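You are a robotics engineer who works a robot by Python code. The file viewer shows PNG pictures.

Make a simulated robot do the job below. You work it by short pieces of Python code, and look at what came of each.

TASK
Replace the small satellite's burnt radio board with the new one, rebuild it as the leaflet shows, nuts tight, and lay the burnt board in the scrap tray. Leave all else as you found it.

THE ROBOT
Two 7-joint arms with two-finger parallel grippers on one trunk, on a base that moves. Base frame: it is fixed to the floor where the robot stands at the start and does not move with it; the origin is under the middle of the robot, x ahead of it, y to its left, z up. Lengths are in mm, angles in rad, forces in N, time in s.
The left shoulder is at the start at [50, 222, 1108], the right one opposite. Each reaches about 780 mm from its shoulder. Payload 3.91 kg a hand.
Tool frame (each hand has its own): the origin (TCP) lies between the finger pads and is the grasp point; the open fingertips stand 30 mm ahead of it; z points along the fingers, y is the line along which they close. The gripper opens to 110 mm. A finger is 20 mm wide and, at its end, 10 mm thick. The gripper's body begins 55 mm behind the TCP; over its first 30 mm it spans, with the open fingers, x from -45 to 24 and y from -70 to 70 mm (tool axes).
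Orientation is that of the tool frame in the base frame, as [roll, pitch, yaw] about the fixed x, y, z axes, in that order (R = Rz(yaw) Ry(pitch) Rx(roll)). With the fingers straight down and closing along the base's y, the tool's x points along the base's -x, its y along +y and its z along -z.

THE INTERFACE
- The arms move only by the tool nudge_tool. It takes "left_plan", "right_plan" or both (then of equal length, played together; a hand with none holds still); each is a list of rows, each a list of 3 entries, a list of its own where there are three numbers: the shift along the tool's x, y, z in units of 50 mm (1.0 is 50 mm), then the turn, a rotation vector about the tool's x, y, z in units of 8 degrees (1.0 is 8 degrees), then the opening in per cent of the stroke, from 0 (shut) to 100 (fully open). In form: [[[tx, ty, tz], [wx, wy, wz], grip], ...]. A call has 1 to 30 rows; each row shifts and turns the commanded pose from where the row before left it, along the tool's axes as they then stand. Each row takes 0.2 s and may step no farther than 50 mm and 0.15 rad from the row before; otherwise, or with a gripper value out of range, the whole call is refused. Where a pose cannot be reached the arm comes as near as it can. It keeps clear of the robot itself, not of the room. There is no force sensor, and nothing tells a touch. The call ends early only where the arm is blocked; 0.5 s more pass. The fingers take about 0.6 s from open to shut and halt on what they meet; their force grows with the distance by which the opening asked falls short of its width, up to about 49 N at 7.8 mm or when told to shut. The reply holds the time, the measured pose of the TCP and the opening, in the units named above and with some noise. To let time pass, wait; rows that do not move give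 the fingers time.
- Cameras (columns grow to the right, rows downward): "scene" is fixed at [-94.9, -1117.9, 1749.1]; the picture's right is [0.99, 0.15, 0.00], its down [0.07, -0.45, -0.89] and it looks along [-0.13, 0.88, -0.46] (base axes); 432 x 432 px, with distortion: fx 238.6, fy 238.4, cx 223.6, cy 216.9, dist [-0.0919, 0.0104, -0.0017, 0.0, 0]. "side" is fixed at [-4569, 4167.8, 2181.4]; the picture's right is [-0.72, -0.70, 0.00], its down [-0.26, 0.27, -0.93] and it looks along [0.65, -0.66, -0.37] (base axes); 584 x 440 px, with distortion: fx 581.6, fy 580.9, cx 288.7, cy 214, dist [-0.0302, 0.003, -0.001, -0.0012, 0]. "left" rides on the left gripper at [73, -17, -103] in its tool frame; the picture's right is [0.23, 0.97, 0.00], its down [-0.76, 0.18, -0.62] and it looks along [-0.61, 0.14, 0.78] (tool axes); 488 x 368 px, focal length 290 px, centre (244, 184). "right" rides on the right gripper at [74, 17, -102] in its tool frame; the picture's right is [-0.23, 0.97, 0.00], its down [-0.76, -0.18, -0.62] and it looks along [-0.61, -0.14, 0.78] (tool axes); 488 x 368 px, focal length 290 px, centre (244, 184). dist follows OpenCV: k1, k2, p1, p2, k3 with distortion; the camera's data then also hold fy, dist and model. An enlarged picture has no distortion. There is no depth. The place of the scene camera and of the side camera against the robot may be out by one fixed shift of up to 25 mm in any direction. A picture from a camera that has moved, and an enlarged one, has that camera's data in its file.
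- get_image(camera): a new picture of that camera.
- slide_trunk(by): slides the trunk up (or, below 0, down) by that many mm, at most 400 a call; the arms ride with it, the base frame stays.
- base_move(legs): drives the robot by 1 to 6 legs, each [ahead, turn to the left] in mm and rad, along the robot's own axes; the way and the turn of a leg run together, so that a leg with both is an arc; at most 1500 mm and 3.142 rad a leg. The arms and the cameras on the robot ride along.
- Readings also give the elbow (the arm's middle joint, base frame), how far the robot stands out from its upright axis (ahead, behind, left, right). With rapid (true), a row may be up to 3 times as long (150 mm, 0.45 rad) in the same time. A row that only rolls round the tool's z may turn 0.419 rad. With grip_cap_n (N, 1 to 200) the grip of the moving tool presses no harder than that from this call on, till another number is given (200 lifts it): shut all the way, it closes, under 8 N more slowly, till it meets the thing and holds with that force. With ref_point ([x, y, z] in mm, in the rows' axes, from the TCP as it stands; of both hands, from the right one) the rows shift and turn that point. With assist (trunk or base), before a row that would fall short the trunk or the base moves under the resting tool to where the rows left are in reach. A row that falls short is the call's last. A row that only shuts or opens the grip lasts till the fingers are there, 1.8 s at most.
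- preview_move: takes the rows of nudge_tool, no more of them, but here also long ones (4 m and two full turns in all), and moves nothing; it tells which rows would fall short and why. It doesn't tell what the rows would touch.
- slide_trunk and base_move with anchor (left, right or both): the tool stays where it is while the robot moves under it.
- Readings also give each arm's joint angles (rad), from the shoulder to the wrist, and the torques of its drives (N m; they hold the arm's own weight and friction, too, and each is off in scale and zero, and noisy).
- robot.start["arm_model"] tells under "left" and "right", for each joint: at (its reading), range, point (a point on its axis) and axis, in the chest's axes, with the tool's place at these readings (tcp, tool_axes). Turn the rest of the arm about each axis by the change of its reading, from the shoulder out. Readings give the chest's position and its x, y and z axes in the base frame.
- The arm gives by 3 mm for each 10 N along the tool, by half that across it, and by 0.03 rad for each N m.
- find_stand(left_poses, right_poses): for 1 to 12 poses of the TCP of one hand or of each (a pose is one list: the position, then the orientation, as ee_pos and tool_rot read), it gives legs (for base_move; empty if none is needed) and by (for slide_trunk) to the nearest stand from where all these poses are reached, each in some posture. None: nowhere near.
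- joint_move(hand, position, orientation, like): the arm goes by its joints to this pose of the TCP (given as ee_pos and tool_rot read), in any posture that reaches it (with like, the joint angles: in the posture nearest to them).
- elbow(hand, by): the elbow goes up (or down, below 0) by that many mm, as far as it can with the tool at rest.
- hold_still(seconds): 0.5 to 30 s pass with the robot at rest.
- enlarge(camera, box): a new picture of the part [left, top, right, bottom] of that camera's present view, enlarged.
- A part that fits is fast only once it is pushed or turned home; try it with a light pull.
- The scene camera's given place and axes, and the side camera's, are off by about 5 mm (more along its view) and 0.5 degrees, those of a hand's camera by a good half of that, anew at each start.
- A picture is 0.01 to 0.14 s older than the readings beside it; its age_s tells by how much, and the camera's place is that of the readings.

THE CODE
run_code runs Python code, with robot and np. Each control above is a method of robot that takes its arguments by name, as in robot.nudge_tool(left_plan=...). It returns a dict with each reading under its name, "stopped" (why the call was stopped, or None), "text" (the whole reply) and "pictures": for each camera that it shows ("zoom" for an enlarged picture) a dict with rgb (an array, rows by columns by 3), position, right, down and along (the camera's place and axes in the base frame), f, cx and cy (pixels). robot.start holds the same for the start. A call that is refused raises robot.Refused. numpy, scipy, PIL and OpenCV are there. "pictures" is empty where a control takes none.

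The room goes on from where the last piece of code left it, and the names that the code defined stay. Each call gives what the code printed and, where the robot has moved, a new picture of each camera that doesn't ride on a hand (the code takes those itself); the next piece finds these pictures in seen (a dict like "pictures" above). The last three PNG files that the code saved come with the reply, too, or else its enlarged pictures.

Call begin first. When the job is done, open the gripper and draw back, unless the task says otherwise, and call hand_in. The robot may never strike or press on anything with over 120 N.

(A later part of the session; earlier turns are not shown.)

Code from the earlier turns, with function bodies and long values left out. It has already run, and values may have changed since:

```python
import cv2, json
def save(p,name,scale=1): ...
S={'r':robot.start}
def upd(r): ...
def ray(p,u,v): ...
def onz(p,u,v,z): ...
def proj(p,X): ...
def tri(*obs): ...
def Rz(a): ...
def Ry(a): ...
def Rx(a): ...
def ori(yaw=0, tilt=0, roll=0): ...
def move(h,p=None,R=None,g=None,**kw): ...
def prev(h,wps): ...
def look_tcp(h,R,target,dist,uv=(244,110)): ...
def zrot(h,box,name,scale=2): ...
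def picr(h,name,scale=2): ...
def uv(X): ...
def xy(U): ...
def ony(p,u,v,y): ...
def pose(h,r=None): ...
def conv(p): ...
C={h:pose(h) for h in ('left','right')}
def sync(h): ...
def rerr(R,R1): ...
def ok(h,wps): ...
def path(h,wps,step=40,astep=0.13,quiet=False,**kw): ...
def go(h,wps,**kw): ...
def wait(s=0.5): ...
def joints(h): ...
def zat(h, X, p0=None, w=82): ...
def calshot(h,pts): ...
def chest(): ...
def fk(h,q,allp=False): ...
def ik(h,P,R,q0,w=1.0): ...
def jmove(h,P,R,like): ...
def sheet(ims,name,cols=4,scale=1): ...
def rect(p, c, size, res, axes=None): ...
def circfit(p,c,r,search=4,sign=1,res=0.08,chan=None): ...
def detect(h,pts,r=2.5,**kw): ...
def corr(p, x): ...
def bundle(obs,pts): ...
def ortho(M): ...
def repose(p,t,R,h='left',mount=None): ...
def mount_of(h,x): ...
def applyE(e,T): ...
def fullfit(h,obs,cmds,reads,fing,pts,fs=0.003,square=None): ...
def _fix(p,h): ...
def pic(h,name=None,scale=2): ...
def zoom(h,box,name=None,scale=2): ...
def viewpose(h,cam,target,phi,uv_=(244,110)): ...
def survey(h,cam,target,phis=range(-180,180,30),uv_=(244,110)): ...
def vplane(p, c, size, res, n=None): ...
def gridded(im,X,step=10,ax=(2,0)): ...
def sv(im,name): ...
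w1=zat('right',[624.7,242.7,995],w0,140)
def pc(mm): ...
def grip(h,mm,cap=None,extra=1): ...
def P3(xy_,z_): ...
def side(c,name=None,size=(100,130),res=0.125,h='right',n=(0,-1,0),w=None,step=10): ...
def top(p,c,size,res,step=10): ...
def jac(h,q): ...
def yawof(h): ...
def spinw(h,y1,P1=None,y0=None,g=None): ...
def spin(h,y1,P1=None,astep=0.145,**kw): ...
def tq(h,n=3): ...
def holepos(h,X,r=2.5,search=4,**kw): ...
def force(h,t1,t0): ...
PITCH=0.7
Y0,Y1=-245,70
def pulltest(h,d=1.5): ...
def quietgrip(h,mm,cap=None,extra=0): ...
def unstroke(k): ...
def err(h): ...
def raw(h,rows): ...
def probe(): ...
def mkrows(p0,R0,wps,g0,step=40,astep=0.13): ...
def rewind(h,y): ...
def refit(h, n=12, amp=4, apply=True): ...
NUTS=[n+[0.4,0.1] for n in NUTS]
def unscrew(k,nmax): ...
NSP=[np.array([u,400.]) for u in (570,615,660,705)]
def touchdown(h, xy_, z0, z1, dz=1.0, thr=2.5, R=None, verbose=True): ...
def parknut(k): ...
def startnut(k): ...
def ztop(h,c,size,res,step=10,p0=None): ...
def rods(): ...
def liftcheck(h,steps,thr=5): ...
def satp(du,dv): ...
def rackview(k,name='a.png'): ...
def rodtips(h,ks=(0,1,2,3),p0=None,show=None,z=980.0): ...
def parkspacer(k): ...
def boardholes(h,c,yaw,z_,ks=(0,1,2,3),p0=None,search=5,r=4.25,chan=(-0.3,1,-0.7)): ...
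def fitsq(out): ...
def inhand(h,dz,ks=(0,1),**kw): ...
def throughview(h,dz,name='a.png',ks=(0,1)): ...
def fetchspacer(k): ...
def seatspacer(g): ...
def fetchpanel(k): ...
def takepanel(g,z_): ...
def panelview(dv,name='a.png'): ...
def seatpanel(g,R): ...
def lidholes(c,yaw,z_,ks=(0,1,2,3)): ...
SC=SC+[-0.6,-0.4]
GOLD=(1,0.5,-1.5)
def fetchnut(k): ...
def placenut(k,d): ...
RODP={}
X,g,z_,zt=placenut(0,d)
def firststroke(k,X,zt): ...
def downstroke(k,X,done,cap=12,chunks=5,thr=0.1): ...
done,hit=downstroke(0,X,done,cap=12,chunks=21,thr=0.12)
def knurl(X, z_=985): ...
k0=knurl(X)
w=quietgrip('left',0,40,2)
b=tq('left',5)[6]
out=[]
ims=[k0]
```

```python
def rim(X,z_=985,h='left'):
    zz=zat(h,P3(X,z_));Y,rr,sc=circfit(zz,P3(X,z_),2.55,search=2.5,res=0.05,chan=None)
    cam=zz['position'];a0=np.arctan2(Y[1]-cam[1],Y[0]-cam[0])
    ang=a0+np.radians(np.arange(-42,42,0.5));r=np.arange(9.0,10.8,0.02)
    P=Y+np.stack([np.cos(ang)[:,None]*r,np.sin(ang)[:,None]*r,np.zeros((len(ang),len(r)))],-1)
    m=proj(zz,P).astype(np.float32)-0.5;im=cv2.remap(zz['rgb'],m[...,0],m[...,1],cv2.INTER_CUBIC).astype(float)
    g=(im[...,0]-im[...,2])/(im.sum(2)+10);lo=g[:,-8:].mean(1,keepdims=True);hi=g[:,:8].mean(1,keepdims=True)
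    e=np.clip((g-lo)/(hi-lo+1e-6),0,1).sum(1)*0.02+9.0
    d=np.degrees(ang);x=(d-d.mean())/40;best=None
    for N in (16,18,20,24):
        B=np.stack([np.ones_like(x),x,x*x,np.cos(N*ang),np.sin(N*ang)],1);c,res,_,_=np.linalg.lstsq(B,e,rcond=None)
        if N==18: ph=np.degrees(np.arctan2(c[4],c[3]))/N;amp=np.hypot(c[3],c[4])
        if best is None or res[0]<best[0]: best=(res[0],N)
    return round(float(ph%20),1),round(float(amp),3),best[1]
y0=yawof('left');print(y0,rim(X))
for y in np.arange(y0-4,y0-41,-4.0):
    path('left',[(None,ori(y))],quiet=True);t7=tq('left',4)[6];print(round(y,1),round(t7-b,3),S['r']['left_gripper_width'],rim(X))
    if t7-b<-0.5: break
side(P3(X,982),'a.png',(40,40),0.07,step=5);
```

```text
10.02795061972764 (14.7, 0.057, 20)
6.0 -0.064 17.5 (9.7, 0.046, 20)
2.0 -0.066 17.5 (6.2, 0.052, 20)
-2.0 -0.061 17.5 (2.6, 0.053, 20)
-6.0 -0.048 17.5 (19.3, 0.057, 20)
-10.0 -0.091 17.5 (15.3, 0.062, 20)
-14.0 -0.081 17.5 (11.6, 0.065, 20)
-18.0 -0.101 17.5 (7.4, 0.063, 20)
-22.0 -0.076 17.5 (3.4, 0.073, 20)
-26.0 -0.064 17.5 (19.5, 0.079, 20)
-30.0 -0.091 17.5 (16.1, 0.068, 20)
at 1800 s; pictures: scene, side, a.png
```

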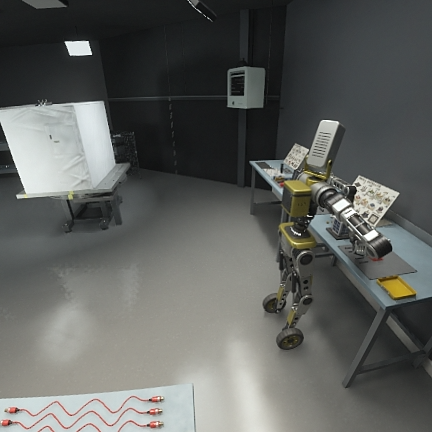

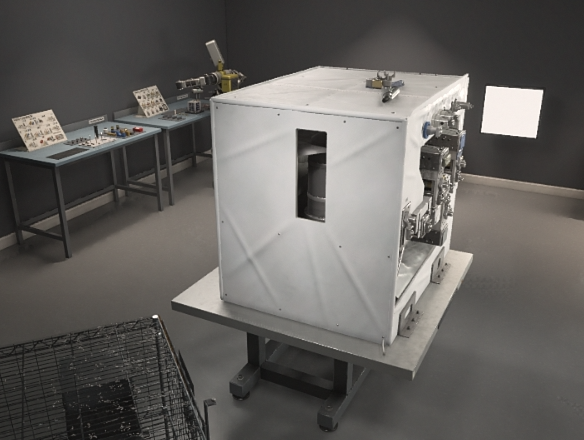

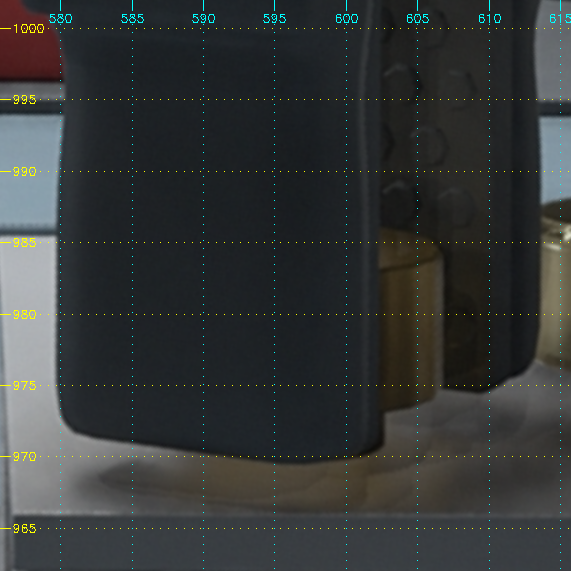

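```python
y0=yawof('left')
for i,y in enumerate(np.arange(y0-5,y0-151,-5.0)):
    path('left',[(P3(X,1004.4),ori(y))],quiet=True);t7=tq('left',4)[6];print(round(y,1),round(t7-b,3),S['r']['left_gripper_width'],rim(X))
    if t7-b<-0.25: break
side(P3(X,982),'a.png',(40,40),0.07,step=5);
```

```text
-35.0 -0.088 17.6 (11.1, 0.072, 20)
-40.0 -0.078 17.6 (5.9, 0.069, 20)
-45.0 -0.083 17.6 (1.0, 0.061, 20)
-50.0 -0.078 17.6 (16.5, 0.059, 20)
-55.0 -0.124 17.6 (11.4, 0.053, 20)
-60.0 -0.106 17.6 (7.2, 0.061, 20)
-65.0 -0.098 17.8 (2.7, 0.063, 20)
-70.0 -0.101 17.6 (17.6, 0.059, 20)
-75.0 -0.124 17.6 (13.3, 0.065, 20)
-80.0 -0.116 17.6 (8.3, 0.065, 20)
-85.0 -0.119 17.6 (3.7, 0.074, 20)
-90.0 -0.141 17.6 (18.1, 0.063, 20)
-95.0 -0.128 17.6 (13.5, 0.067, 20)
-100.0 -0.124 18.2 (10.6, 0.044, 20)
-105.0 -0.081 18.4 (10.1, 0.055, 20)
-110.0 -0.106 18.5 (8.1, 0.062, 20)
-115.0 -0.131 18.6 (9.0, 0.063, 20)
-120.0 -0.136 18.7 (7.3, 0.076, 20)
-125.0 -0.084 18.7 (8.8, 0.056, 20)
-130.0 -0.038 18.7 (9.1, 0.068, 20)
-135.0 0.014 18.3 (10.6, 0.059, 20)
-140.0 -0.006 17.8 (10.3, 0.058, 20)
-145.0 -0.106 17.7 (10.3, 0.059, 20)
-150.0 -0.108 17.8 (8.8, 0.063, 20)
-155.0 -0.108 18.3 (8.0, 0.057, 20)
-160.0 -0.124 18.5 (7.1, 0.064, 20)
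-165.0 -0.106 18.4 (7.2, 0.056, 20)
-170.0 -0.094 18.6 (6.7, 0.063, 20)
-175.0 -0.101 18.7 (6.7, 0.056, 20)
-180.0 -0.056 18.6 (7.4, 0.065, 20)
at 1853 s; pictures: scene, side, a.png
```

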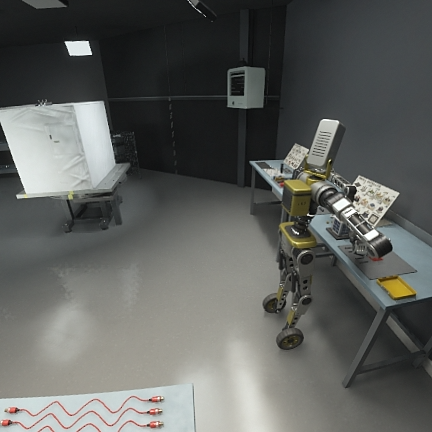

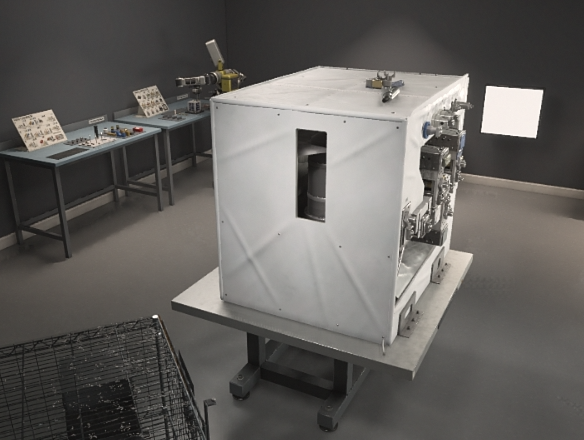

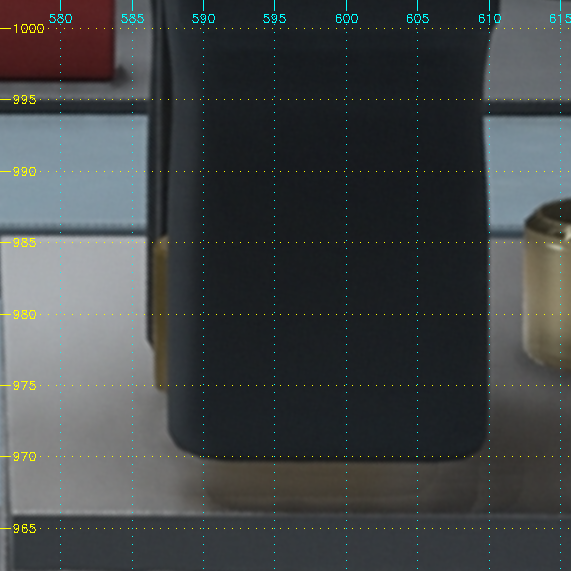

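```python
quietgrip('left',30,None,1);path('left',[(P3(X,1025),None,None,6),(P3(X,1050),None)],quiet=True);wait()
a1=side(P3(NUTS[0],975),None,(30,50),0.05,step=2)
im,XX=vplane(w1,P3(NUTS[0],975),(30,50),0.05,n=(0,-1,0));a0=gridded(im,XX,2)
sheet([a0,a1],'a.png',1)
```

```text
at 1855 s; pictures: scene, side, a.png
```

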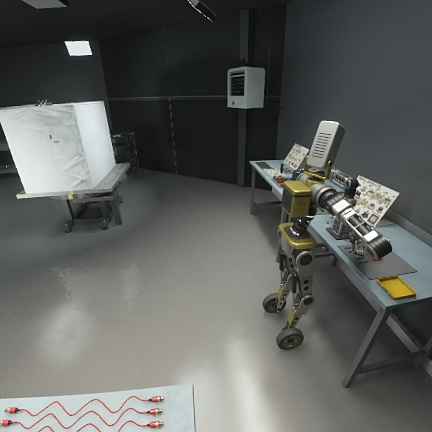

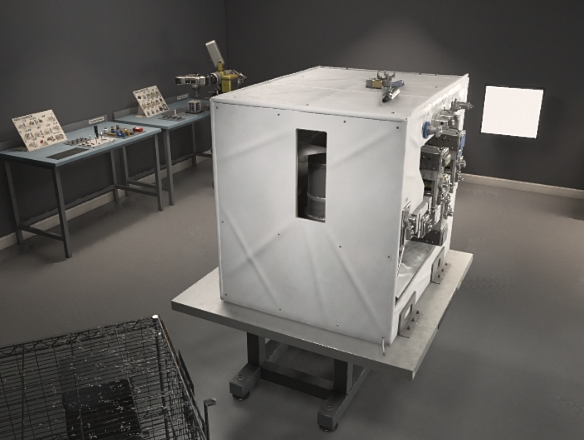

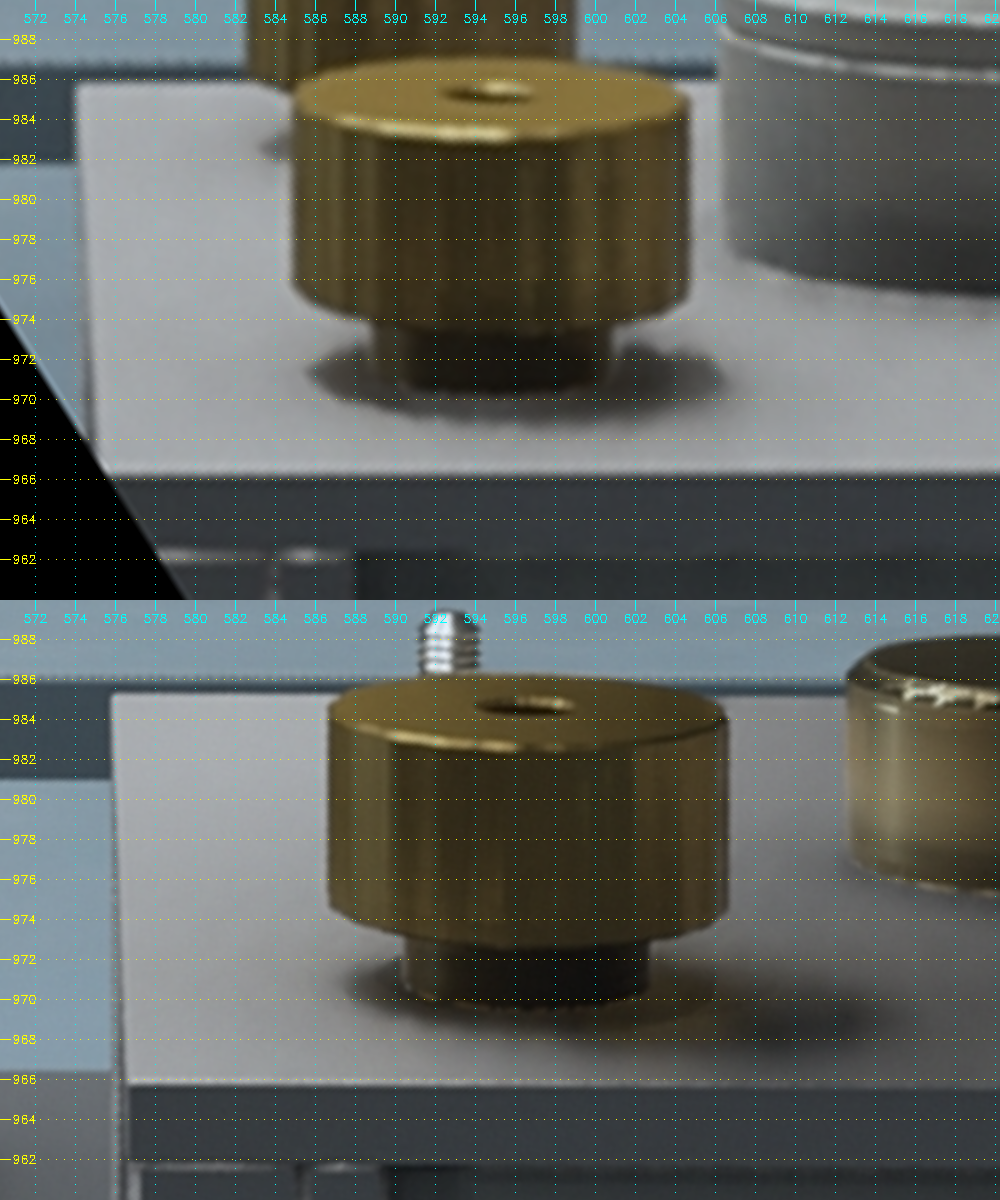

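```python
def rim(X,z_=985,h='left'):
    zz=zat(h,P3(X,z_));Y,rr,sc=circfit(zz,P3(X,z_),2.55,search=2.5,res=0.05,chan=None)
    cam=zz['position'];a0=np.arctan2(Y[1]-cam[1],Y[0]-cam[0])
    ang=a0+np.radians(np.arange(-42,42,0.5));r=np.arange(9.0,10.8,0.02)
    P=Y+np.stack([np.cos(ang)[:,None]*r,np.sin(ang)[:,None]*r,np.zeros((len(ang),len(r)))],-1)
    m=proj(zz,P).astype(np.float32)-0.5;im=cv2.remap(zz['rgb'],m[...,0],m[...,1],cv2.INTER_CUBIC).astype(float)
    g=(im[...,0]-im[...,2])/(im.sum(2)+10);lo=g[:,-8:].mean(1,keepdims=True);hi=g[:,:8].mean(1,keepdims=True)
    e=np.clip((g-lo)/(hi-lo+1e-6),0,1).sum(1)*0.02+9.0
    d=np.degrees(ang);x=(d-d.mean())/40;N=20
    B=np.stack([np.ones_like(x),x,x*x,np.cos(N*ang),np.sin(N*ang)],1);c=np.linalg.lstsq(B,e,rcond=None)[0]
    return float(np.degrees(np.arctan2(c[4],c[3]))/N%18),float(np.hypot(c[3],c[4]))
def tighten(X,done,cap=40,fast=0):
    quietgrip('left',30,None,1);rewind('left',Y1);path('left',[(P3(X,max(1004.5,1007.6-done/360*PITCH)),ori(Y1))],quiet=True)
    w=quietgrip('left',0,cap,2);y=Y1
    if fast: y=Y1-fast;path('left',spinw('left',y,P3(X,1004.6)),astep=0.1,quiet=True)
    wait();ph=rim(X)[0];still=0;out=[]
    while y-6>=Y0:
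        y-=6;path('left',[(P3(X,1004.5),ori(y))],quiet=True);t7=tq('left',2)[6];p2,am=rim(X);dp=(p2-ph+12)%18-12;ph=p2
        w=S['r']['left_gripper_width'];out.append((int(done+Y1-y),round(dp,1),round(float(t7),2),w))
        still=still+1 if dp>-2.5 else 0
        if still>=6: print(out);return done+Y1-y,True
    print(out);return done+Y1-y,False
def fitnut(k):
    d=fetchnut(k);X,g,z_,zt=placenut(k,d);RODP[k]=X
    assert zt is not None and 1006<zt<1009
    assert firststroke(k,X,zt)
    done=315
    for s in range(3): done,hit=downstroke(k,X,done,chunks=3,thr=0.15)
    done,hit=tighten(X,done,fast=200)
    if not hit: done,hit=tighten(X,done)
    quietgrip('left',30,None,1);path('left',[(P3(X,1025),None,None,6),(P3(X,1050),None)],quiet=True);wait()
    print('stop found',hit,done)
    a1=side(P3(NUTS[k],977),None,(30,50),0.06,step=2)
    im,XX=vplane(w1,P3(NUTS[k],977),(30,50),0.06,n=(0,-1,0));sheet([gridded(im,XX,2),a1],'a.png',2)
fitnut(2)
```

```text
nut off [-2.32 -0.08] 2.4225 0.806030325504392
nut off [-0.08  0.48] 2.4225 0.8795861398612228
w 17.8 in hand [ 0.08  0.01 19.3 ] 0.8333573468694396
{2: (array([0.74, 0.46]), 0.35)}
[(1014.5, [0.0, -0.1, 0.1]), (1013.5, [0.0, -0.0, -0.2]), (1012.5, [0.3, -0.0, -0.2]), (1011.5, [-0.2, -0.4, 0.8]), (1010.5, [-0.4, -1.0, 1.9]), (1009.5, [-0.3, -0.9, 0.7]), (1008.5, [0.0, -0.0, 0.1]), (1007.5, [-0.5, -2.3, 0.6]), (1006.5, [-0.8, -1.3, 2.9])]
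touch 1007.3691442871728
caught? [-0.4 -0.1 -3.9] 0.0
w 18.4 [(420, 0.08), (525, 0.08), (630, 0.08)]
w 18.0 [(735, 0.03), (840, 0.06), (945, 0.07)]
w 17.8 [(1050, -0.01), (1155, 0.07), (1260, 0.04)]
[(1466, -4.3, -0.03, 17.2), (1472, -6.0, -0.04, 17.2), (1478, -6.3, -0.04, 17.2), (1484, -6.7, -0.03, 17.2), (1490, -5.2, -0.04, 17.2), (1496, -6.0, -0.08, 17.2), (1502, -6.4, -0.12, 17.2), (1508, -6.0, -0.07, 17.2), (1514, -6.0, -0.05, 17.2), (1520, -6.2, -0.09, 17.2), (1526, -5.9, -0.08, 17.2), (1532, -6.0, -0.08, 17.2), (1538, -6.0, -0.09, 17.2), (1544, -5.9, -0.11, 17.2), (1550, -5.9, -0.05, 17.2), (1556, -5.9, -0.12, 17.2), (1562, -5.8, -0.1, 17.2), (1568, -5.9, -0.14, 17.2), (1574, -6.1, -0.11, 17.2)]
[(1580, -6.1, -0.08, 17.3), (1586, -5.3, -0.11, 17.3), (1592, -6.0, -0.07, 17.3), (1598, -5.9, -0.09, 17.3), (1604, -5.7, -0.08, 17.3), (1610, -6.1, -0.13, 17.3), (1616, -5.5, -0.09, 17.3), (1622, -5.5, -0.12, 17.4), (1628, -6.1, -0.15, 17.4), (1634, -5.8, -0.14, 17.4), (1640, -5.7, -0.13, 17.4), (1646, -5.3, -0.14, 17.4), (1652, -5.8, -0.14, 17.9), (1658, -6.4, -0.14, 17.9), (1664, -5.0, -0.18, 17.9), (1670, -5.6, -0.14, 18.0), (1676, -1.2, -0.15, 18.4), (1682, -1.0, -0.07, 18.5), (1688, -0.8, -0.12, 18.7), (1694, -0.5, -0.07, 18.7), (1700, 0.3, -0.03, 18.4), (1706, -0.2, 0.09, 17.9)]
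stop found True 1706
at 2025 s; pictures: scene, side, b.png, a.png
```

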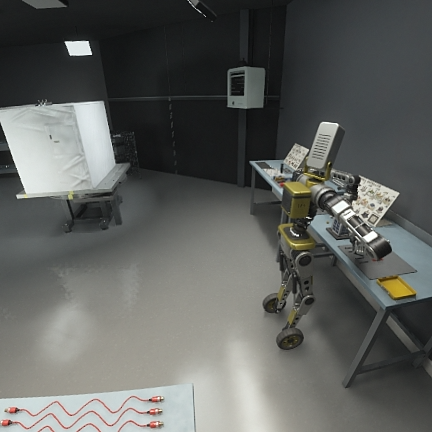

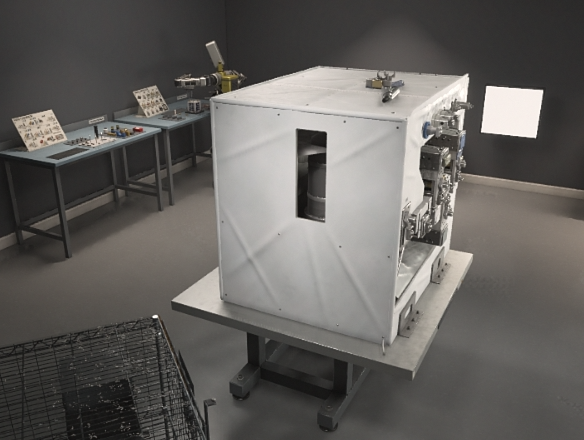

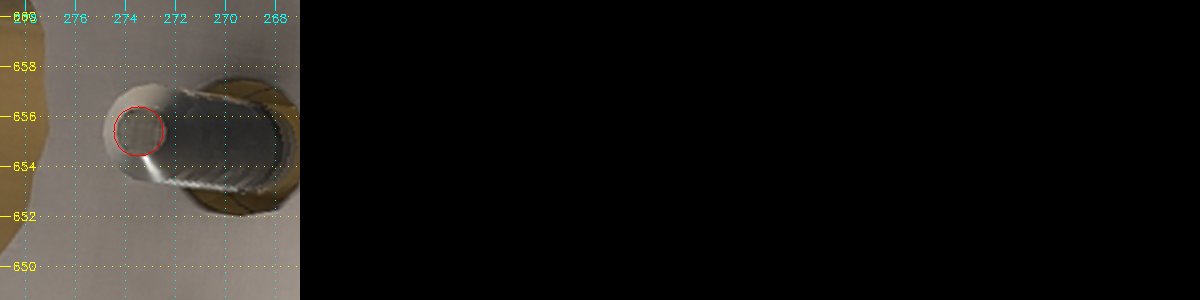

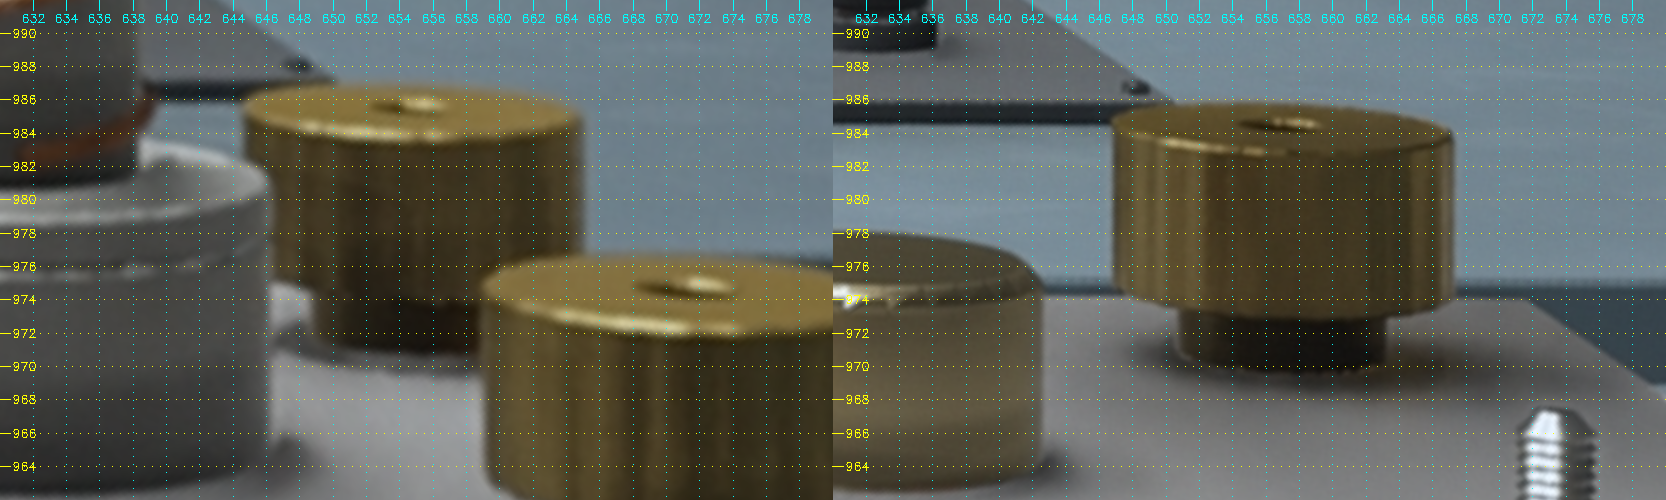

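```python
fitnut(1)
```

```text
nut off [-2.96 -0.32] 2.805 0.33126978331718304
Traceback (most recent call last):
  File "code95", line 1, in <module>
    fitnut(1)
    ~~~~~~^^^
  File "code94", line 25, in fitnut
    d=fetchnut(k);X,g,z_,zt=placenut(k,d);RODP[k]=X
  File "code87", line 6, in fetchnut
    Y,rr,sc=holepos('left',P3(NSP[k],864),r=2.55,search=3,chan=GOLD);off=Y[:2]-NSP[k];print('nut off',off.round(2),rr,sc);assert sc>0.5
                                                                                                                                 ^^^^^^
AssertionError
at 2030 s; pictures: scene, side, 4441_zoom.png
```

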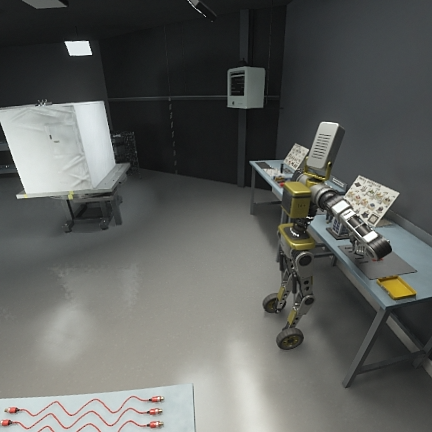

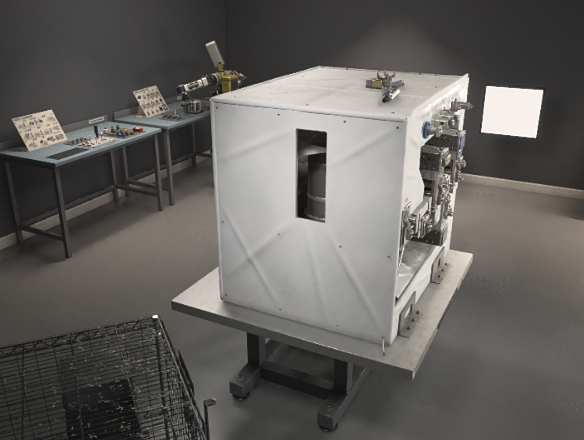

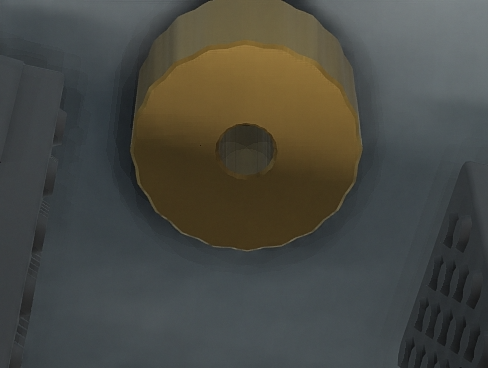

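```python
err('left');path('left',[(P3(NSP[1],930),None,None,10)]);refit('left',16)
path('left',[(P3(NSP[1],900),None,None,6)]);wait();print(holepos('left',P3(NSP[1],864),r=2.55,search=5,chan=GOLD));pic('left','a.png');
```

```text
left cmd [614.99 399.97 900.  ] read-cmd [ 1.96 -0.72  1.2 ] [ 0.05 -0.17 -1.03] fk-cmd [ 2.47  0.39 -0.06] chest [209.7, 241.6, 1229.7]
left at [617.  398.8 929.5] err [ 2.04 -1.17 -0.5 ] rot [ 0.05 -0.17 -1.03] w 32.0
left offset [ 2.24  0.07 -0.02] sd [0.62 0.6  0.7 ] rot [ 0.   -0.07 -0.95] sd [0.16 0.15 0.1 ]
left at [614.9 400.5 899.9] err [-0.07  0.45 -0.12] rot [-0.01  0.13 -0.3 ] w 32.0
(array([614.12, 399.92, 864.  ]), np.float64(2.4225), np.float64(0.708392020045814))
at 2051 s; pictures: scene, side, a.png
```

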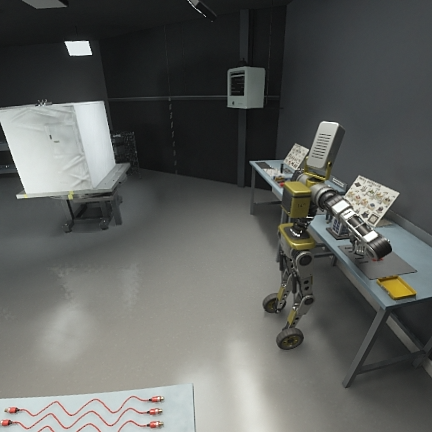

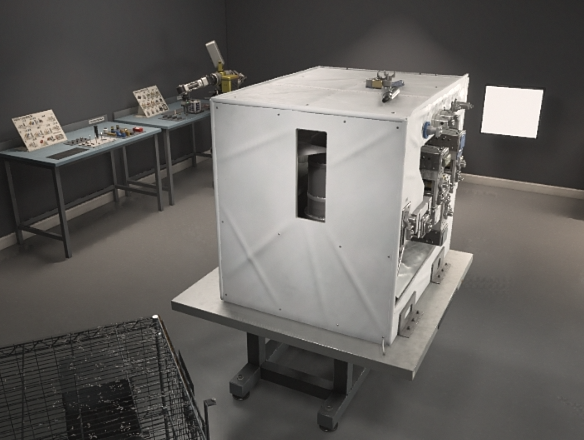

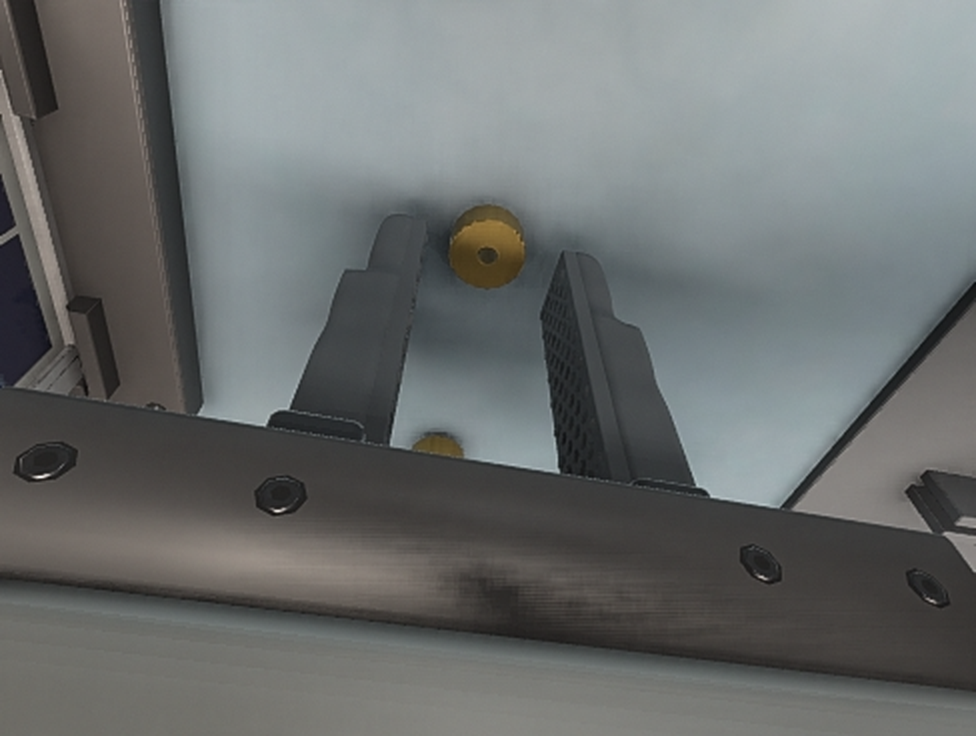

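```python
fitnut(1);go('left',spinw('left',0,P3(SC,1055)));refit('left',12)
```

```text
nut off [-0.72 -0.96] 2.4225 0.8585936145897758
nut off [-0.64 -0.24] 2.4225 0.8852288826631545
w 17.4 in hand [-0.23  0.01 19.3 ] 0.844192184259873
{1: (array([0.94, 0.98]), 0.67)}
[(1014.5, [0.1, 0.0, 0.3]), (1013.5, [0.2, -0.0, 0.3]), (1012.5, [0.3, -0.0, 0.0]), (1011.5, [-0.2, -0.3, 0.1]), (1010.5, [-1.1, -0.6, 2.3]), (1009.5, [-0.4, -0.0, 1.1]), (1008.5, [-0.2, -0.3, -0.1]), (1007.5, [-1.1, -0.7, -0.6]), (1006.5, [-1.0, -0.1, 3.8])]
touch 1007.6523512098994
caught? [ 0.4 -0.6 -6. ] 0.0
w 18.4 [(420, 0.07), (525, 0.01), (630, 0.07)]
w 18.0 [(735, 0.01), (840, -0.01), (945, 0.0)]
w 18.1 [(1050, 0.02), (1155, -0.01), (1260, 0.06)]
[(1466, -5.9, -0.06, 17.6), (1472, -9.3, -0.03, 17.6), (1478, -5.8, -0.04, 17.6), (1484, -6.1, -0.03, 17.6), (1490, -6.0, -0.02, 17.6), (1496, -6.1, -0.03, 17.6), (1502, -3.8, -0.08, 17.6), (1508, -6.5, -0.06, 17.6), (1514, -6.2, -0.02, 17.6), (1520, -7.6, -0.05, 17.6), (1526, -5.5, -0.05, 17.6), (1532, -6.2, 0.01, 17.6), (1538, -5.4, -0.04, 17.6), (1544, -6.7, -0.06, 17.6), (1550, -6.1, -0.05, 17.6), (1556, -5.8, -0.06, 17.6), (1562, -5.9, -0.06, 17.6), (1568, -6.0, -0.07, 17.6), (1574, -5.9, -0.07, 17.6)]
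[(1580, -5.5, -0.05, 17.7), (1586, -8.4, -0.07, 17.7), (1592, -6.5, -0.13, 17.7), (1598, -5.5, -0.1, 17.7), (1604, -6.4, -0.09, 17.7), (1610, -6.2, -0.11, 17.7), (1616, -5.7, -0.08, 17.7), (1622, -5.9, -0.11, 17.7), (1628, -5.9, -0.11, 17.7), (1634, -6.5, -0.1, 17.7), (1640, -5.5, -0.1, 17.7), (1646, -6.3, -0.13, 17.7), (1652, -5.5, -0.03, 17.7), (1658, -5.1, -0.14, 17.8), (1664, -5.9, -0.13, 17.8), (1670, -3.0, -0.11, 17.8), (1676, -6.0, -0.17, 17.8), (1682, -5.8, -0.17, 18.0), (1688, -5.4, -0.12, 18.0), (1694, -4.8, -0.19, 17.9), (1700, -0.9, -0.15, 18.2), (1706, 1.2, -0.1, 18.5), (1712, -0.9, -0.09, 18.6), (1718, -2.8, -0.09, 18.5), (1724, 5.3, 0.1, 18.1), (1730, -2.9, 0.01, 17.8), (1736, -0.2, -0.14, 17.7), (1742, -10.9, -0.17, 18.0), (1748, -3.7, -0.04, 18.2), (1754, -1.9, -0.14, 18.4), (1760, -6.4, -0.12, 18.7), (1766, -9.9, -0.07, 18.7), (1772, -2.6, -0.03, 18.3), (1778, -7.7, 0.03, 18.0), (1784, 5.1, -0.07, 17.5), (1790, -6.0, -0.15, 17.6), (1796, -1.5, -0.15, 18.1), (1802, -1.1, -0.13, 18.8), (1808, 1.4, -0.11, 18.6), (1814, -0.8, -0.09, 18.6), (1820, 0.5, -0.04, 18.5), (1826, 0.1, 0.03, 18.3)]
stop found True 1826
left at [ 625.5  241.8 1055.2] err [ 0.48 -0.84  0.22] rot [ 0.26  0.31 -0.53] w 29.9
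left offset [-0.04 -0.36  0.01] sd [0.62 0.63 0.79] rot [ 0.08  0.12 -0.71] sd [0.11 0.14 0.12]
at 2257 s; pictures: scene, side, b.png, a.png
```

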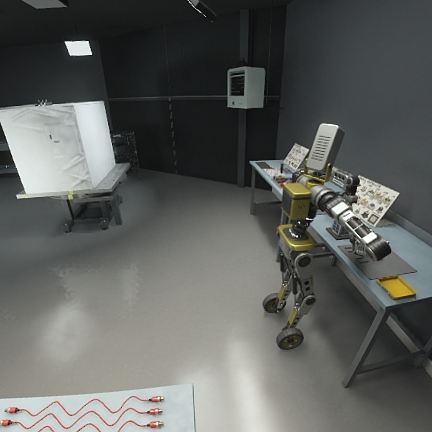

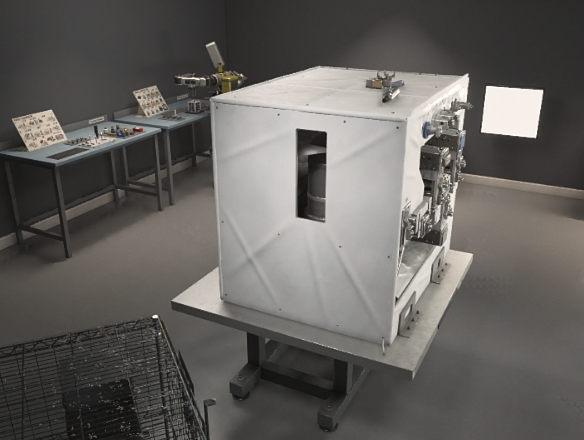

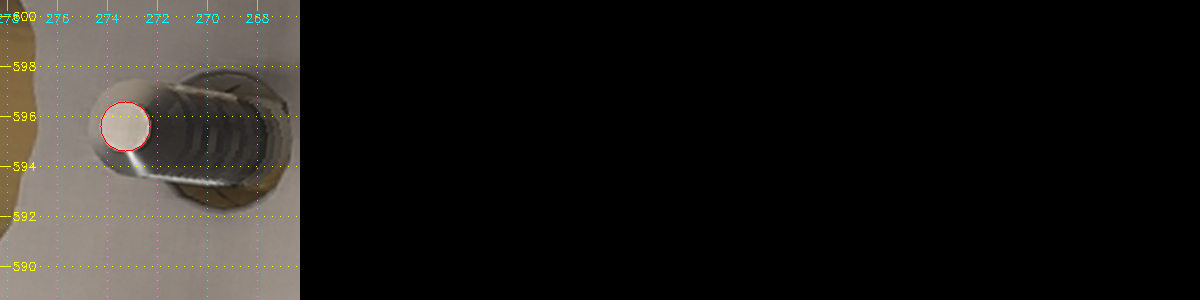

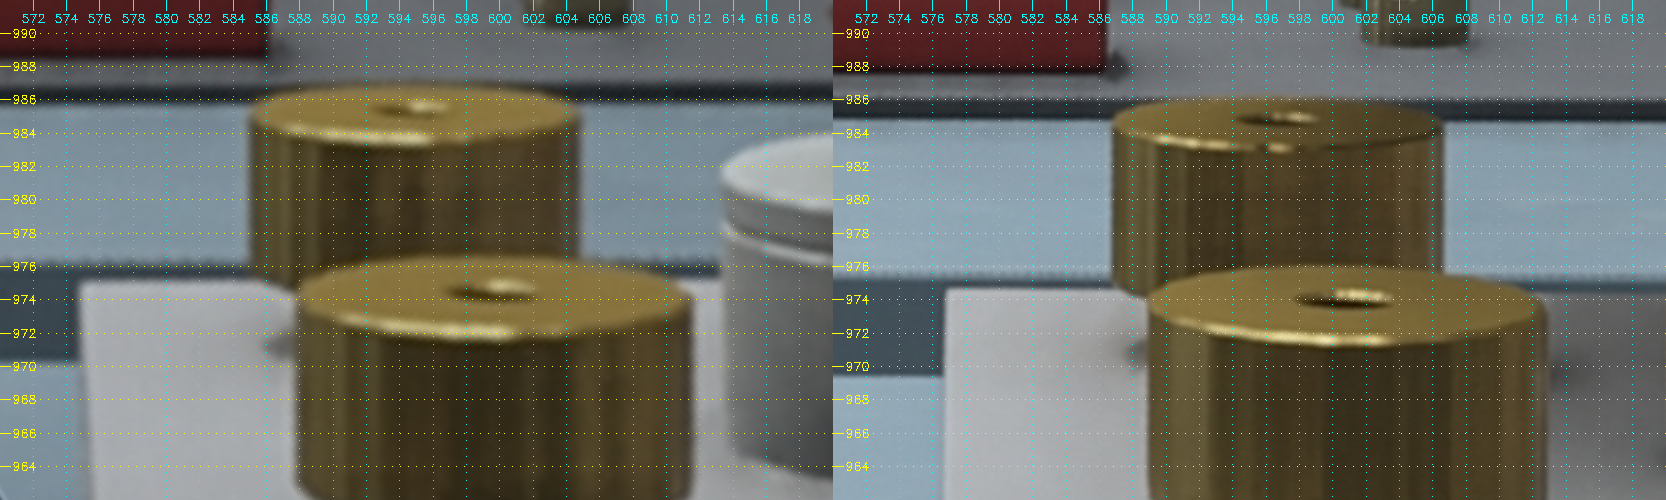

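```python
fitnut(3);go('left',spinw('left',0,P3(SC,1055)));refit('left',12)
```

```text
nut off [-2.72  1.2 ] 2.4225 0.6486790026623501
nut off [-0.16 -0.48] 2.4225 0.8722992322148414
w 17.7 in hand [-0.57  0.01 19.3 ] 0.8382100651279564
{3: (array([-2.02, -2.18]), 0.37)}
Traceback (most recent call last):
  File "code98", line 1, in <module>
    fitnut(3);go('left',spinw('left',0,P3(SC,1055)));refit('left',12)
    ~~~~~~^^^
  File "code94", line 25, in fitnut
    d=fetchnut(k);X,g,z_,zt=placenut(k,d);RODP[k]=X
                            ~~~~~~~~^^^^^
  File "code87", line 19, in placenut
    rt=rodtips('left',(k,),show='b.png');print(rt);off,sc=rt[k];assert sc>0.3 and np.linalg.norm(off)<1.8
                                                                       ^^^^^^^^^^^^^^^^^^^^^^^^^^^^^^^^^^
AssertionError
at 2270 s; pictures: scene, side, b.png
```

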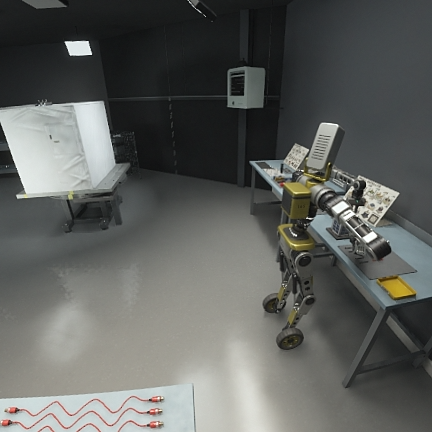

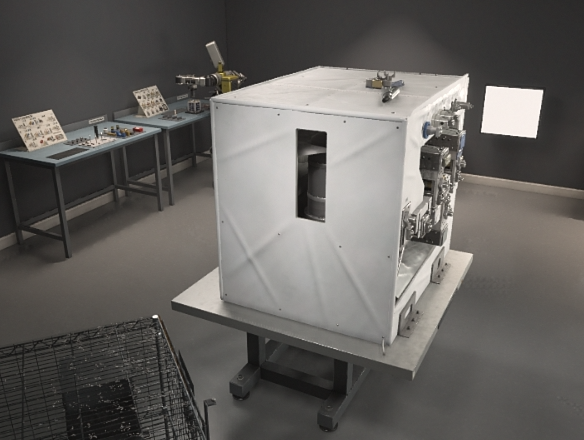

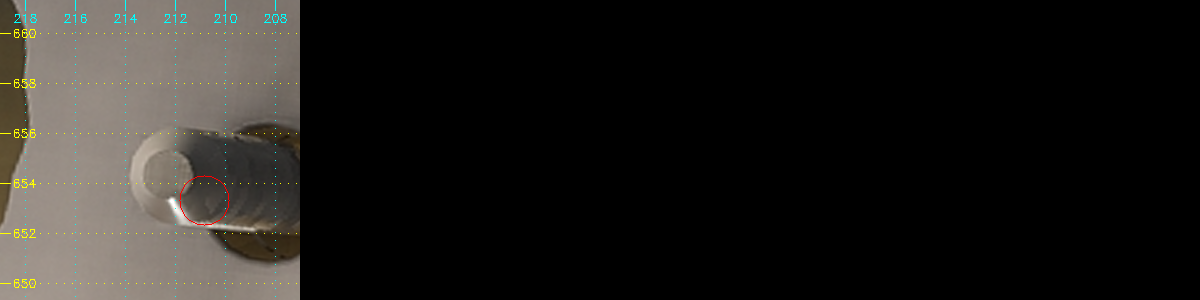

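```python
k=3;X=np.array([654.4,212.3]);RODP[3]=X;d=np.array([-0.57,0.01]);g=X-(ori(Y1)@np.array([d[0],d[1],0]))[:2]
path('left',[(P3(g,1018),None,None,5)],quiet=True)
z_,zt=touchdown('left',g,1015.5,1003,1.0,thr=2.5);print('touch',zt)
assert zt is not None and 1006<zt<1009
assert firststroke(k,X,zt)
done=315
for s in range(3): done,hit=downstroke(k,X,done,chunks=3,thr=0.15)
done,hit=tighten(X,done,fast=280)
if not hit: done,hit=tighten(X,done)
quietgrip('left',30,None,1);path('left',[(P3(X,1025),None,None,6),(P3(X,1050),None)],quiet=True);wait()
print('stop found',hit,done)
a1=side(P3(NUTS[k],977),None,(30,50),0.06,step=2)
im,XX=vplane(w1,P3(NUTS[k],977),(30,50),0.06,n=(0,-1,0));sheet([gridded(im,XX,2),a1],'a.png',2)
go('left',spinw('left',0,P3(SC,1055)));refit('left',12)
```

```text
[(1014.5, [0.1, -0.0, -0.2]), (1013.5, [-0.1, 0.0, 0.6]), (1012.5, [-0.0, -0.1, 0.3]), (1011.5, [-0.0, -0.1, 0.2]), (1010.5, [0.1, -0.1, 0.2]), (1009.5, [-0.0, 0.0, 0.5]), (1008.5, [-0.0, -0.1, 0.1]), (1007.5, [-0.1, 0.4, -0.4]), (1006.5, [-0.2, 0.2, 3.6])]
touch 1007.5650750021055
caught? [-0.9  1.5 -5.2] 0.0
w 18.0 [(420, -0.01), (525, 0.02), (630, 0.03)]
w 18.3 [(735, 0.04), (840, 0.06), (945, 0.01)]
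w 18.1 [(1050, 0.05), (1155, -0.01), (1260, 0.05)]
[(1546, -6.1, -0.05, 17.6), (1552, -6.0, -0.12, 17.6), (1558, -6.0, -0.14, 17.6), (1564, -6.1, -0.07, 17.6), (1570, -5.7, -0.03, 17.6)]
[(1576, -6.3, -0.07, 17.8), (1582, -6.5, -0.08, 17.8), (1588, -5.9, -0.1, 17.8), (1594, -6.1, -0.09, 17.8), (1600, -5.8, -0.07, 17.8), (1606, -5.4, -0.1, 17.8), (1612, -6.9, -0.11, 17.8), (1618, -5.9, -0.11, 17.8), (1624, -5.9, -0.11, 17.8), (1630, -4.1, -0.14, 17.8), (1636, -7.7, -0.11, 17.8), (1642, -6.0, -0.11, 17.8), (1648, -6.1, -0.17, 17.8), (1654, -5.5, -0.14, 17.8), (1660, -6.5, -0.12, 17.8), (1666, -6.0, -0.17, 17.8), (1672, -1.0, -0.11, 18.4), (1678, -1.1, -0.08, 18.7), (1684, -0.5, -0.11, 18.8), (1690, -0.8, -0.08, 18.8), (1696, -0.0, -0.04, 18.4), (1702, 0.1, 0.08, 17.9)]
stop found True 1702
left at [ 624.9  243.9 1054.8] err [-0.03  1.26 -0.2 ] rot [-0.06  0.12 -0.44] w 29.9
left offset [-0.05  0.74 -0.32] sd [0.87 0.58 0.71] rot [-0.06 -0.1  -0.7 ] sd [0.11 0.17 0.17]
at 2425 s; pictures: scene, side, a.png
```

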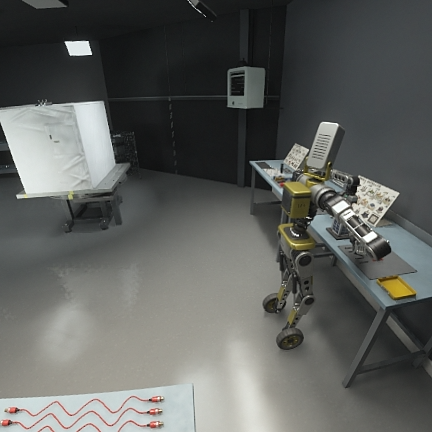

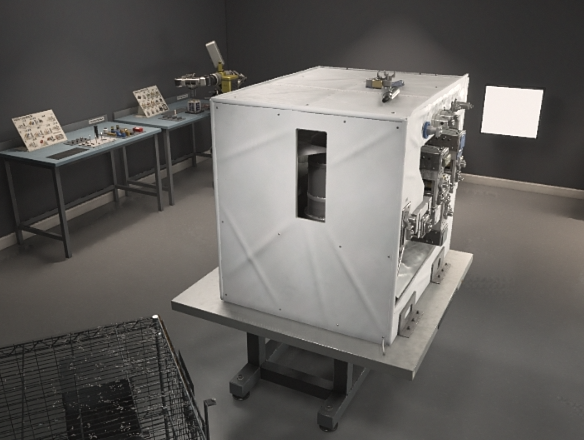

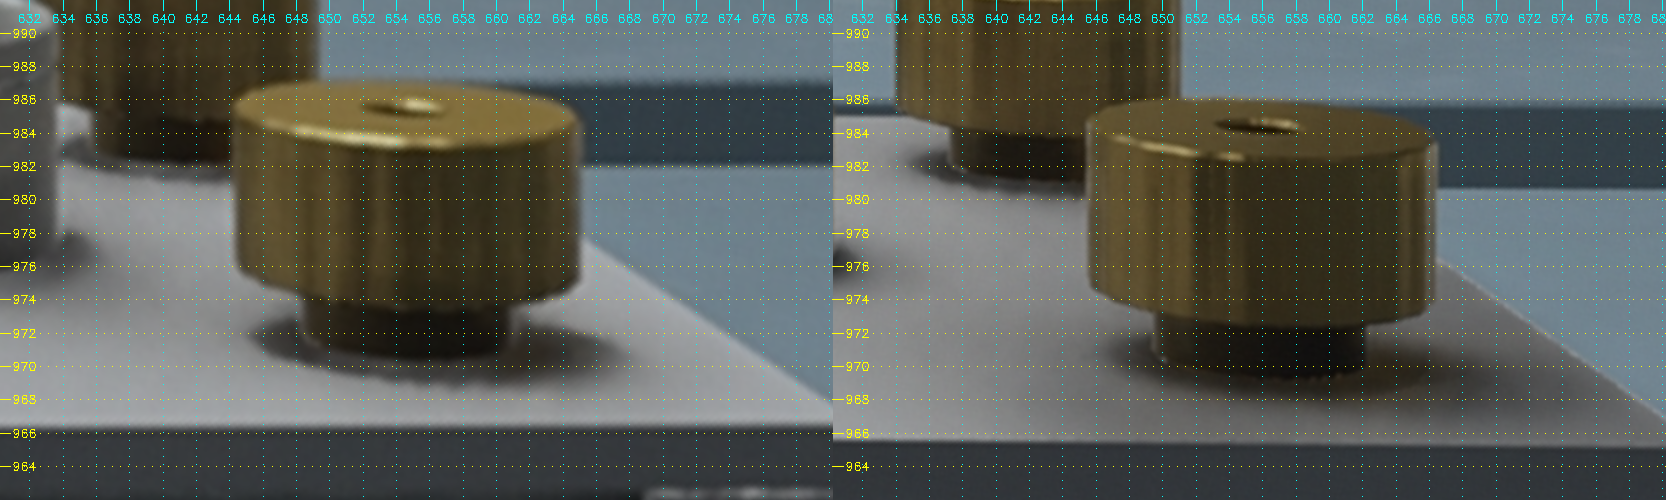

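```python
grip('left',90)
wait();p0=pic('left');o={}
for k in range(4):
    Y,rr,sc=holepos('left',P3(rods()[k],985));o[k]=Y[:2];print(k,Y.round(2),sc)
SC,SYAW=fitsq(o)
for k in (0,2,1,3):
    X=rods()[k]
    go('left',[(P3(C['left'][0],1040),None,pc(30)),(P3(X,1040),ori(0)),(P3(X,1020),None,None,10),(P3(X,1004.5),None,None,6)],quiet=True);wait()
    a=rim(X);w=quietgrip('left',0,49,2);out=[]
    for y in (-8,-16,-24,-32,-40,-48):
        path('left',[(P3(X,1004.5),ori(y))],quiet=True,astep=0.07);out.append((round(float(tq('left',2)[6]),2),S['r']['left_gripper_width'],round(rim(X)[0],1)))
    quietgrip('left',30,None,1);path('left',[(P3(X,1004.5),ori(0))],quiet=True);wait();b_=rim(X)
    print(k,'phase before/after',np.round(a,2),np.round(b_,2),w,out)
    path('left',[(P3(X,1025),None,None,6),(P3(X,1040),None)],quiet=True)
go('left',[(P3(SC,1055),ori(0),pc(90))]);wait();sv(ztop('left',P3(SC,975),120,0.14)[0],'a.png')
```

```text
left grip 90 -> 90.3
0 [594.8  212.94 985.  ] 0.7660532221044192
1 [595.13 272.93 985.  ] 0.735529869831175
2 [655.04 272.68 985.  ] 0.6930308634209508
3 [654.63 212.61 985.  ] 0.8394719814186924
centre [624.9  242.79] yaw -0.31 scale 0.9993
0 phase before/after [6.82 0.11] [13.02  0.09] 18.6 [(0.08, 18.0, 8.0), (-0.12, 17.5, 7.0), (-0.12, 17.5, 0.7), (-0.16, 17.5, 10.7), (-0.17, 17.5, 3.2), (-0.13, 17.7, 13.2)]
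2 phase before/after [15.82  0.1 ] [13.22  0.09] 18.7 [(-0.06, 18.7, 14.8), (-0.02, 18.4, 14.4), (-0.03, 17.4, 14.8), (-0.13, 17.4, 11.1), (-0.17, 17.4, 2.9), (-0.15, 17.6, 13.8)]
1 phase before/after [3.97 0.09] [14.24  0.09] 18.3 [(0.01, 17.8, 1.8), (-0.2, 17.8, 17.5), (-0.19, 17.8, 10.8), (-0.24, 17.9, 2.7), (-0.18, 17.8, 14.4), (-0.17, 18.4, 15.1)]
3 phase before/after [15.77  0.07] [13.09  0.08] 18.7 [(-0.08, 18.7, 15.1), (0.0, 18.3, 15.7), (-0.03, 17.4, 15.7), (-0.16, 17.4, 10.6), (-0.15, 17.4, 2.7), (-0.15, 17.7, 13.4)]
left at [ 625.2  241.9 1056.3] err [ 0.3  -0.96  1.33] rot [-0.06 -0.12  0.15] w 89.5
at 2493 s; pictures: scene, side, a.png
```

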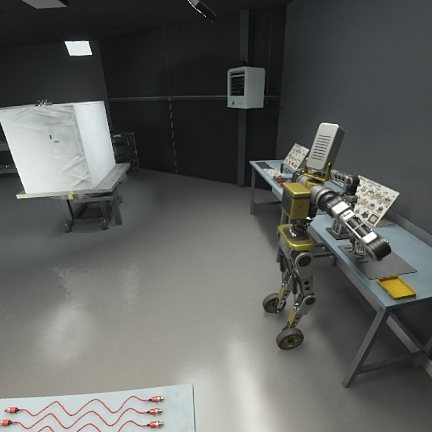

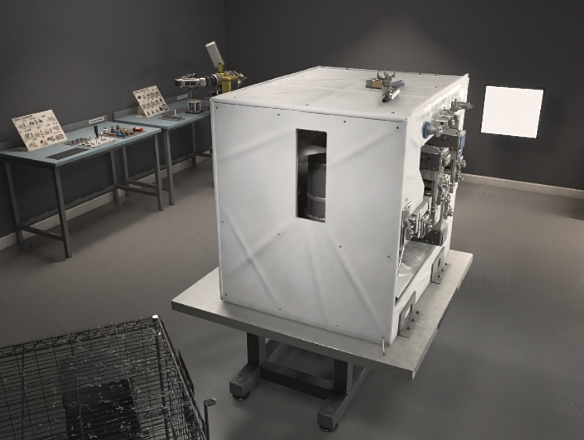

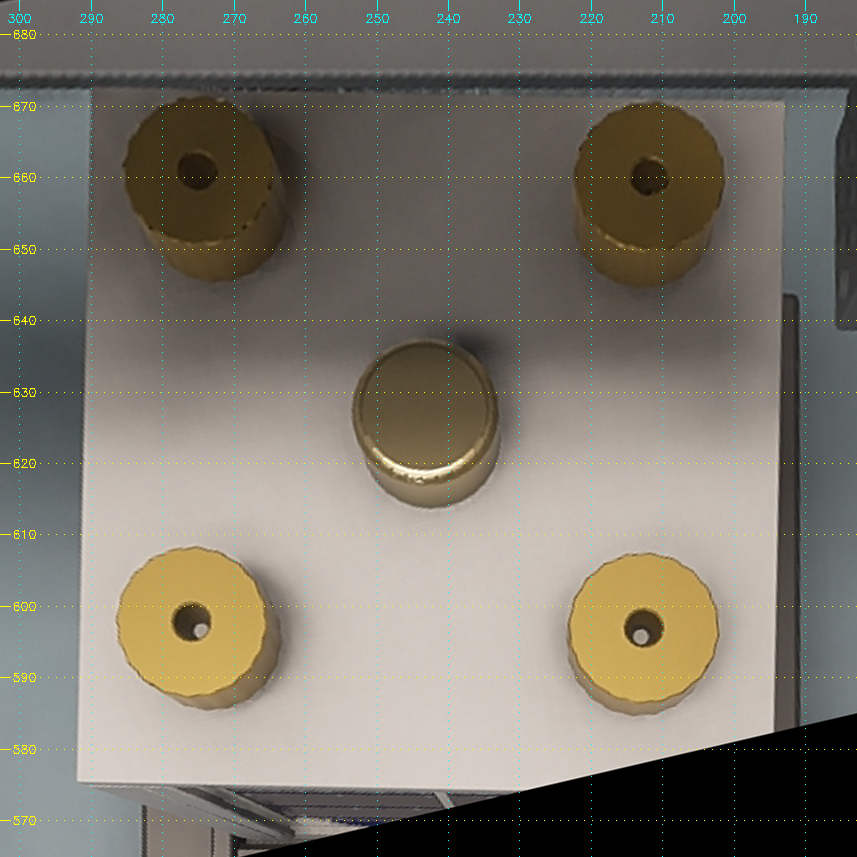

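```python
def finish(k,ystart=0,span=150):
    X=rods()[k]
    go('left',[(P3(C['left'][0],1040),None,pc(30))]+spinw('left',ystart,P3(X,1040))+[(P3(X,1020),None,None,10),(P3(X,1004.3),None,None,6)],quiet=True);wait()
    ph=rim(X)[0];w=quietgrip('left',0,200,2);out=[];y=ystart;tot=0;hist=[]
    while y>ystart-span:
        y-=6;path('left',[(P3(X,1004.3),ori(y))],quiet=True,astep=0.06);t7=tq('left',2)[6];p2=rim(X)[0];dp=(p2-ph+12)%18-12;ph=p2;tot+=dp;hist.append(tot)
        out.append((round(dp,1),round(float(t7),2),S['r']['left_gripper_width']))
        if t7<-0.35 or (len(hist)>9 and hist[-10]-hist[-1]<6): break
    print(k,'turned',round(tot),'hand',y-ystart,out)
    quietgrip('left',30,None,1);path('left',[(P3(X,1025),None,None,6),(P3(X,1040),None)],quiet=True)
finish(0,-45)
```

```text
0 turned -16 hand -66 [(-3.6, -0.21, 17.6), (-5.0, -0.16, 17.6), (-5.5, -0.25, 17.6), (-1.9, -0.31, 18.0), (-0.2, -0.24, 18.6), (0.6, -0.23, 18.7), (0.8, -0.1, 18.7), (-0.3, -0.01, 18.4), (0.4, 0.06, 17.6), (-0.8, -0.11, 17.5), (-0.1, -0.41, 17.6)]
at 2513 s; pictures: scene, side, 5494_zoom.png, 5499_zoom.png, 5504_zoom.png
```

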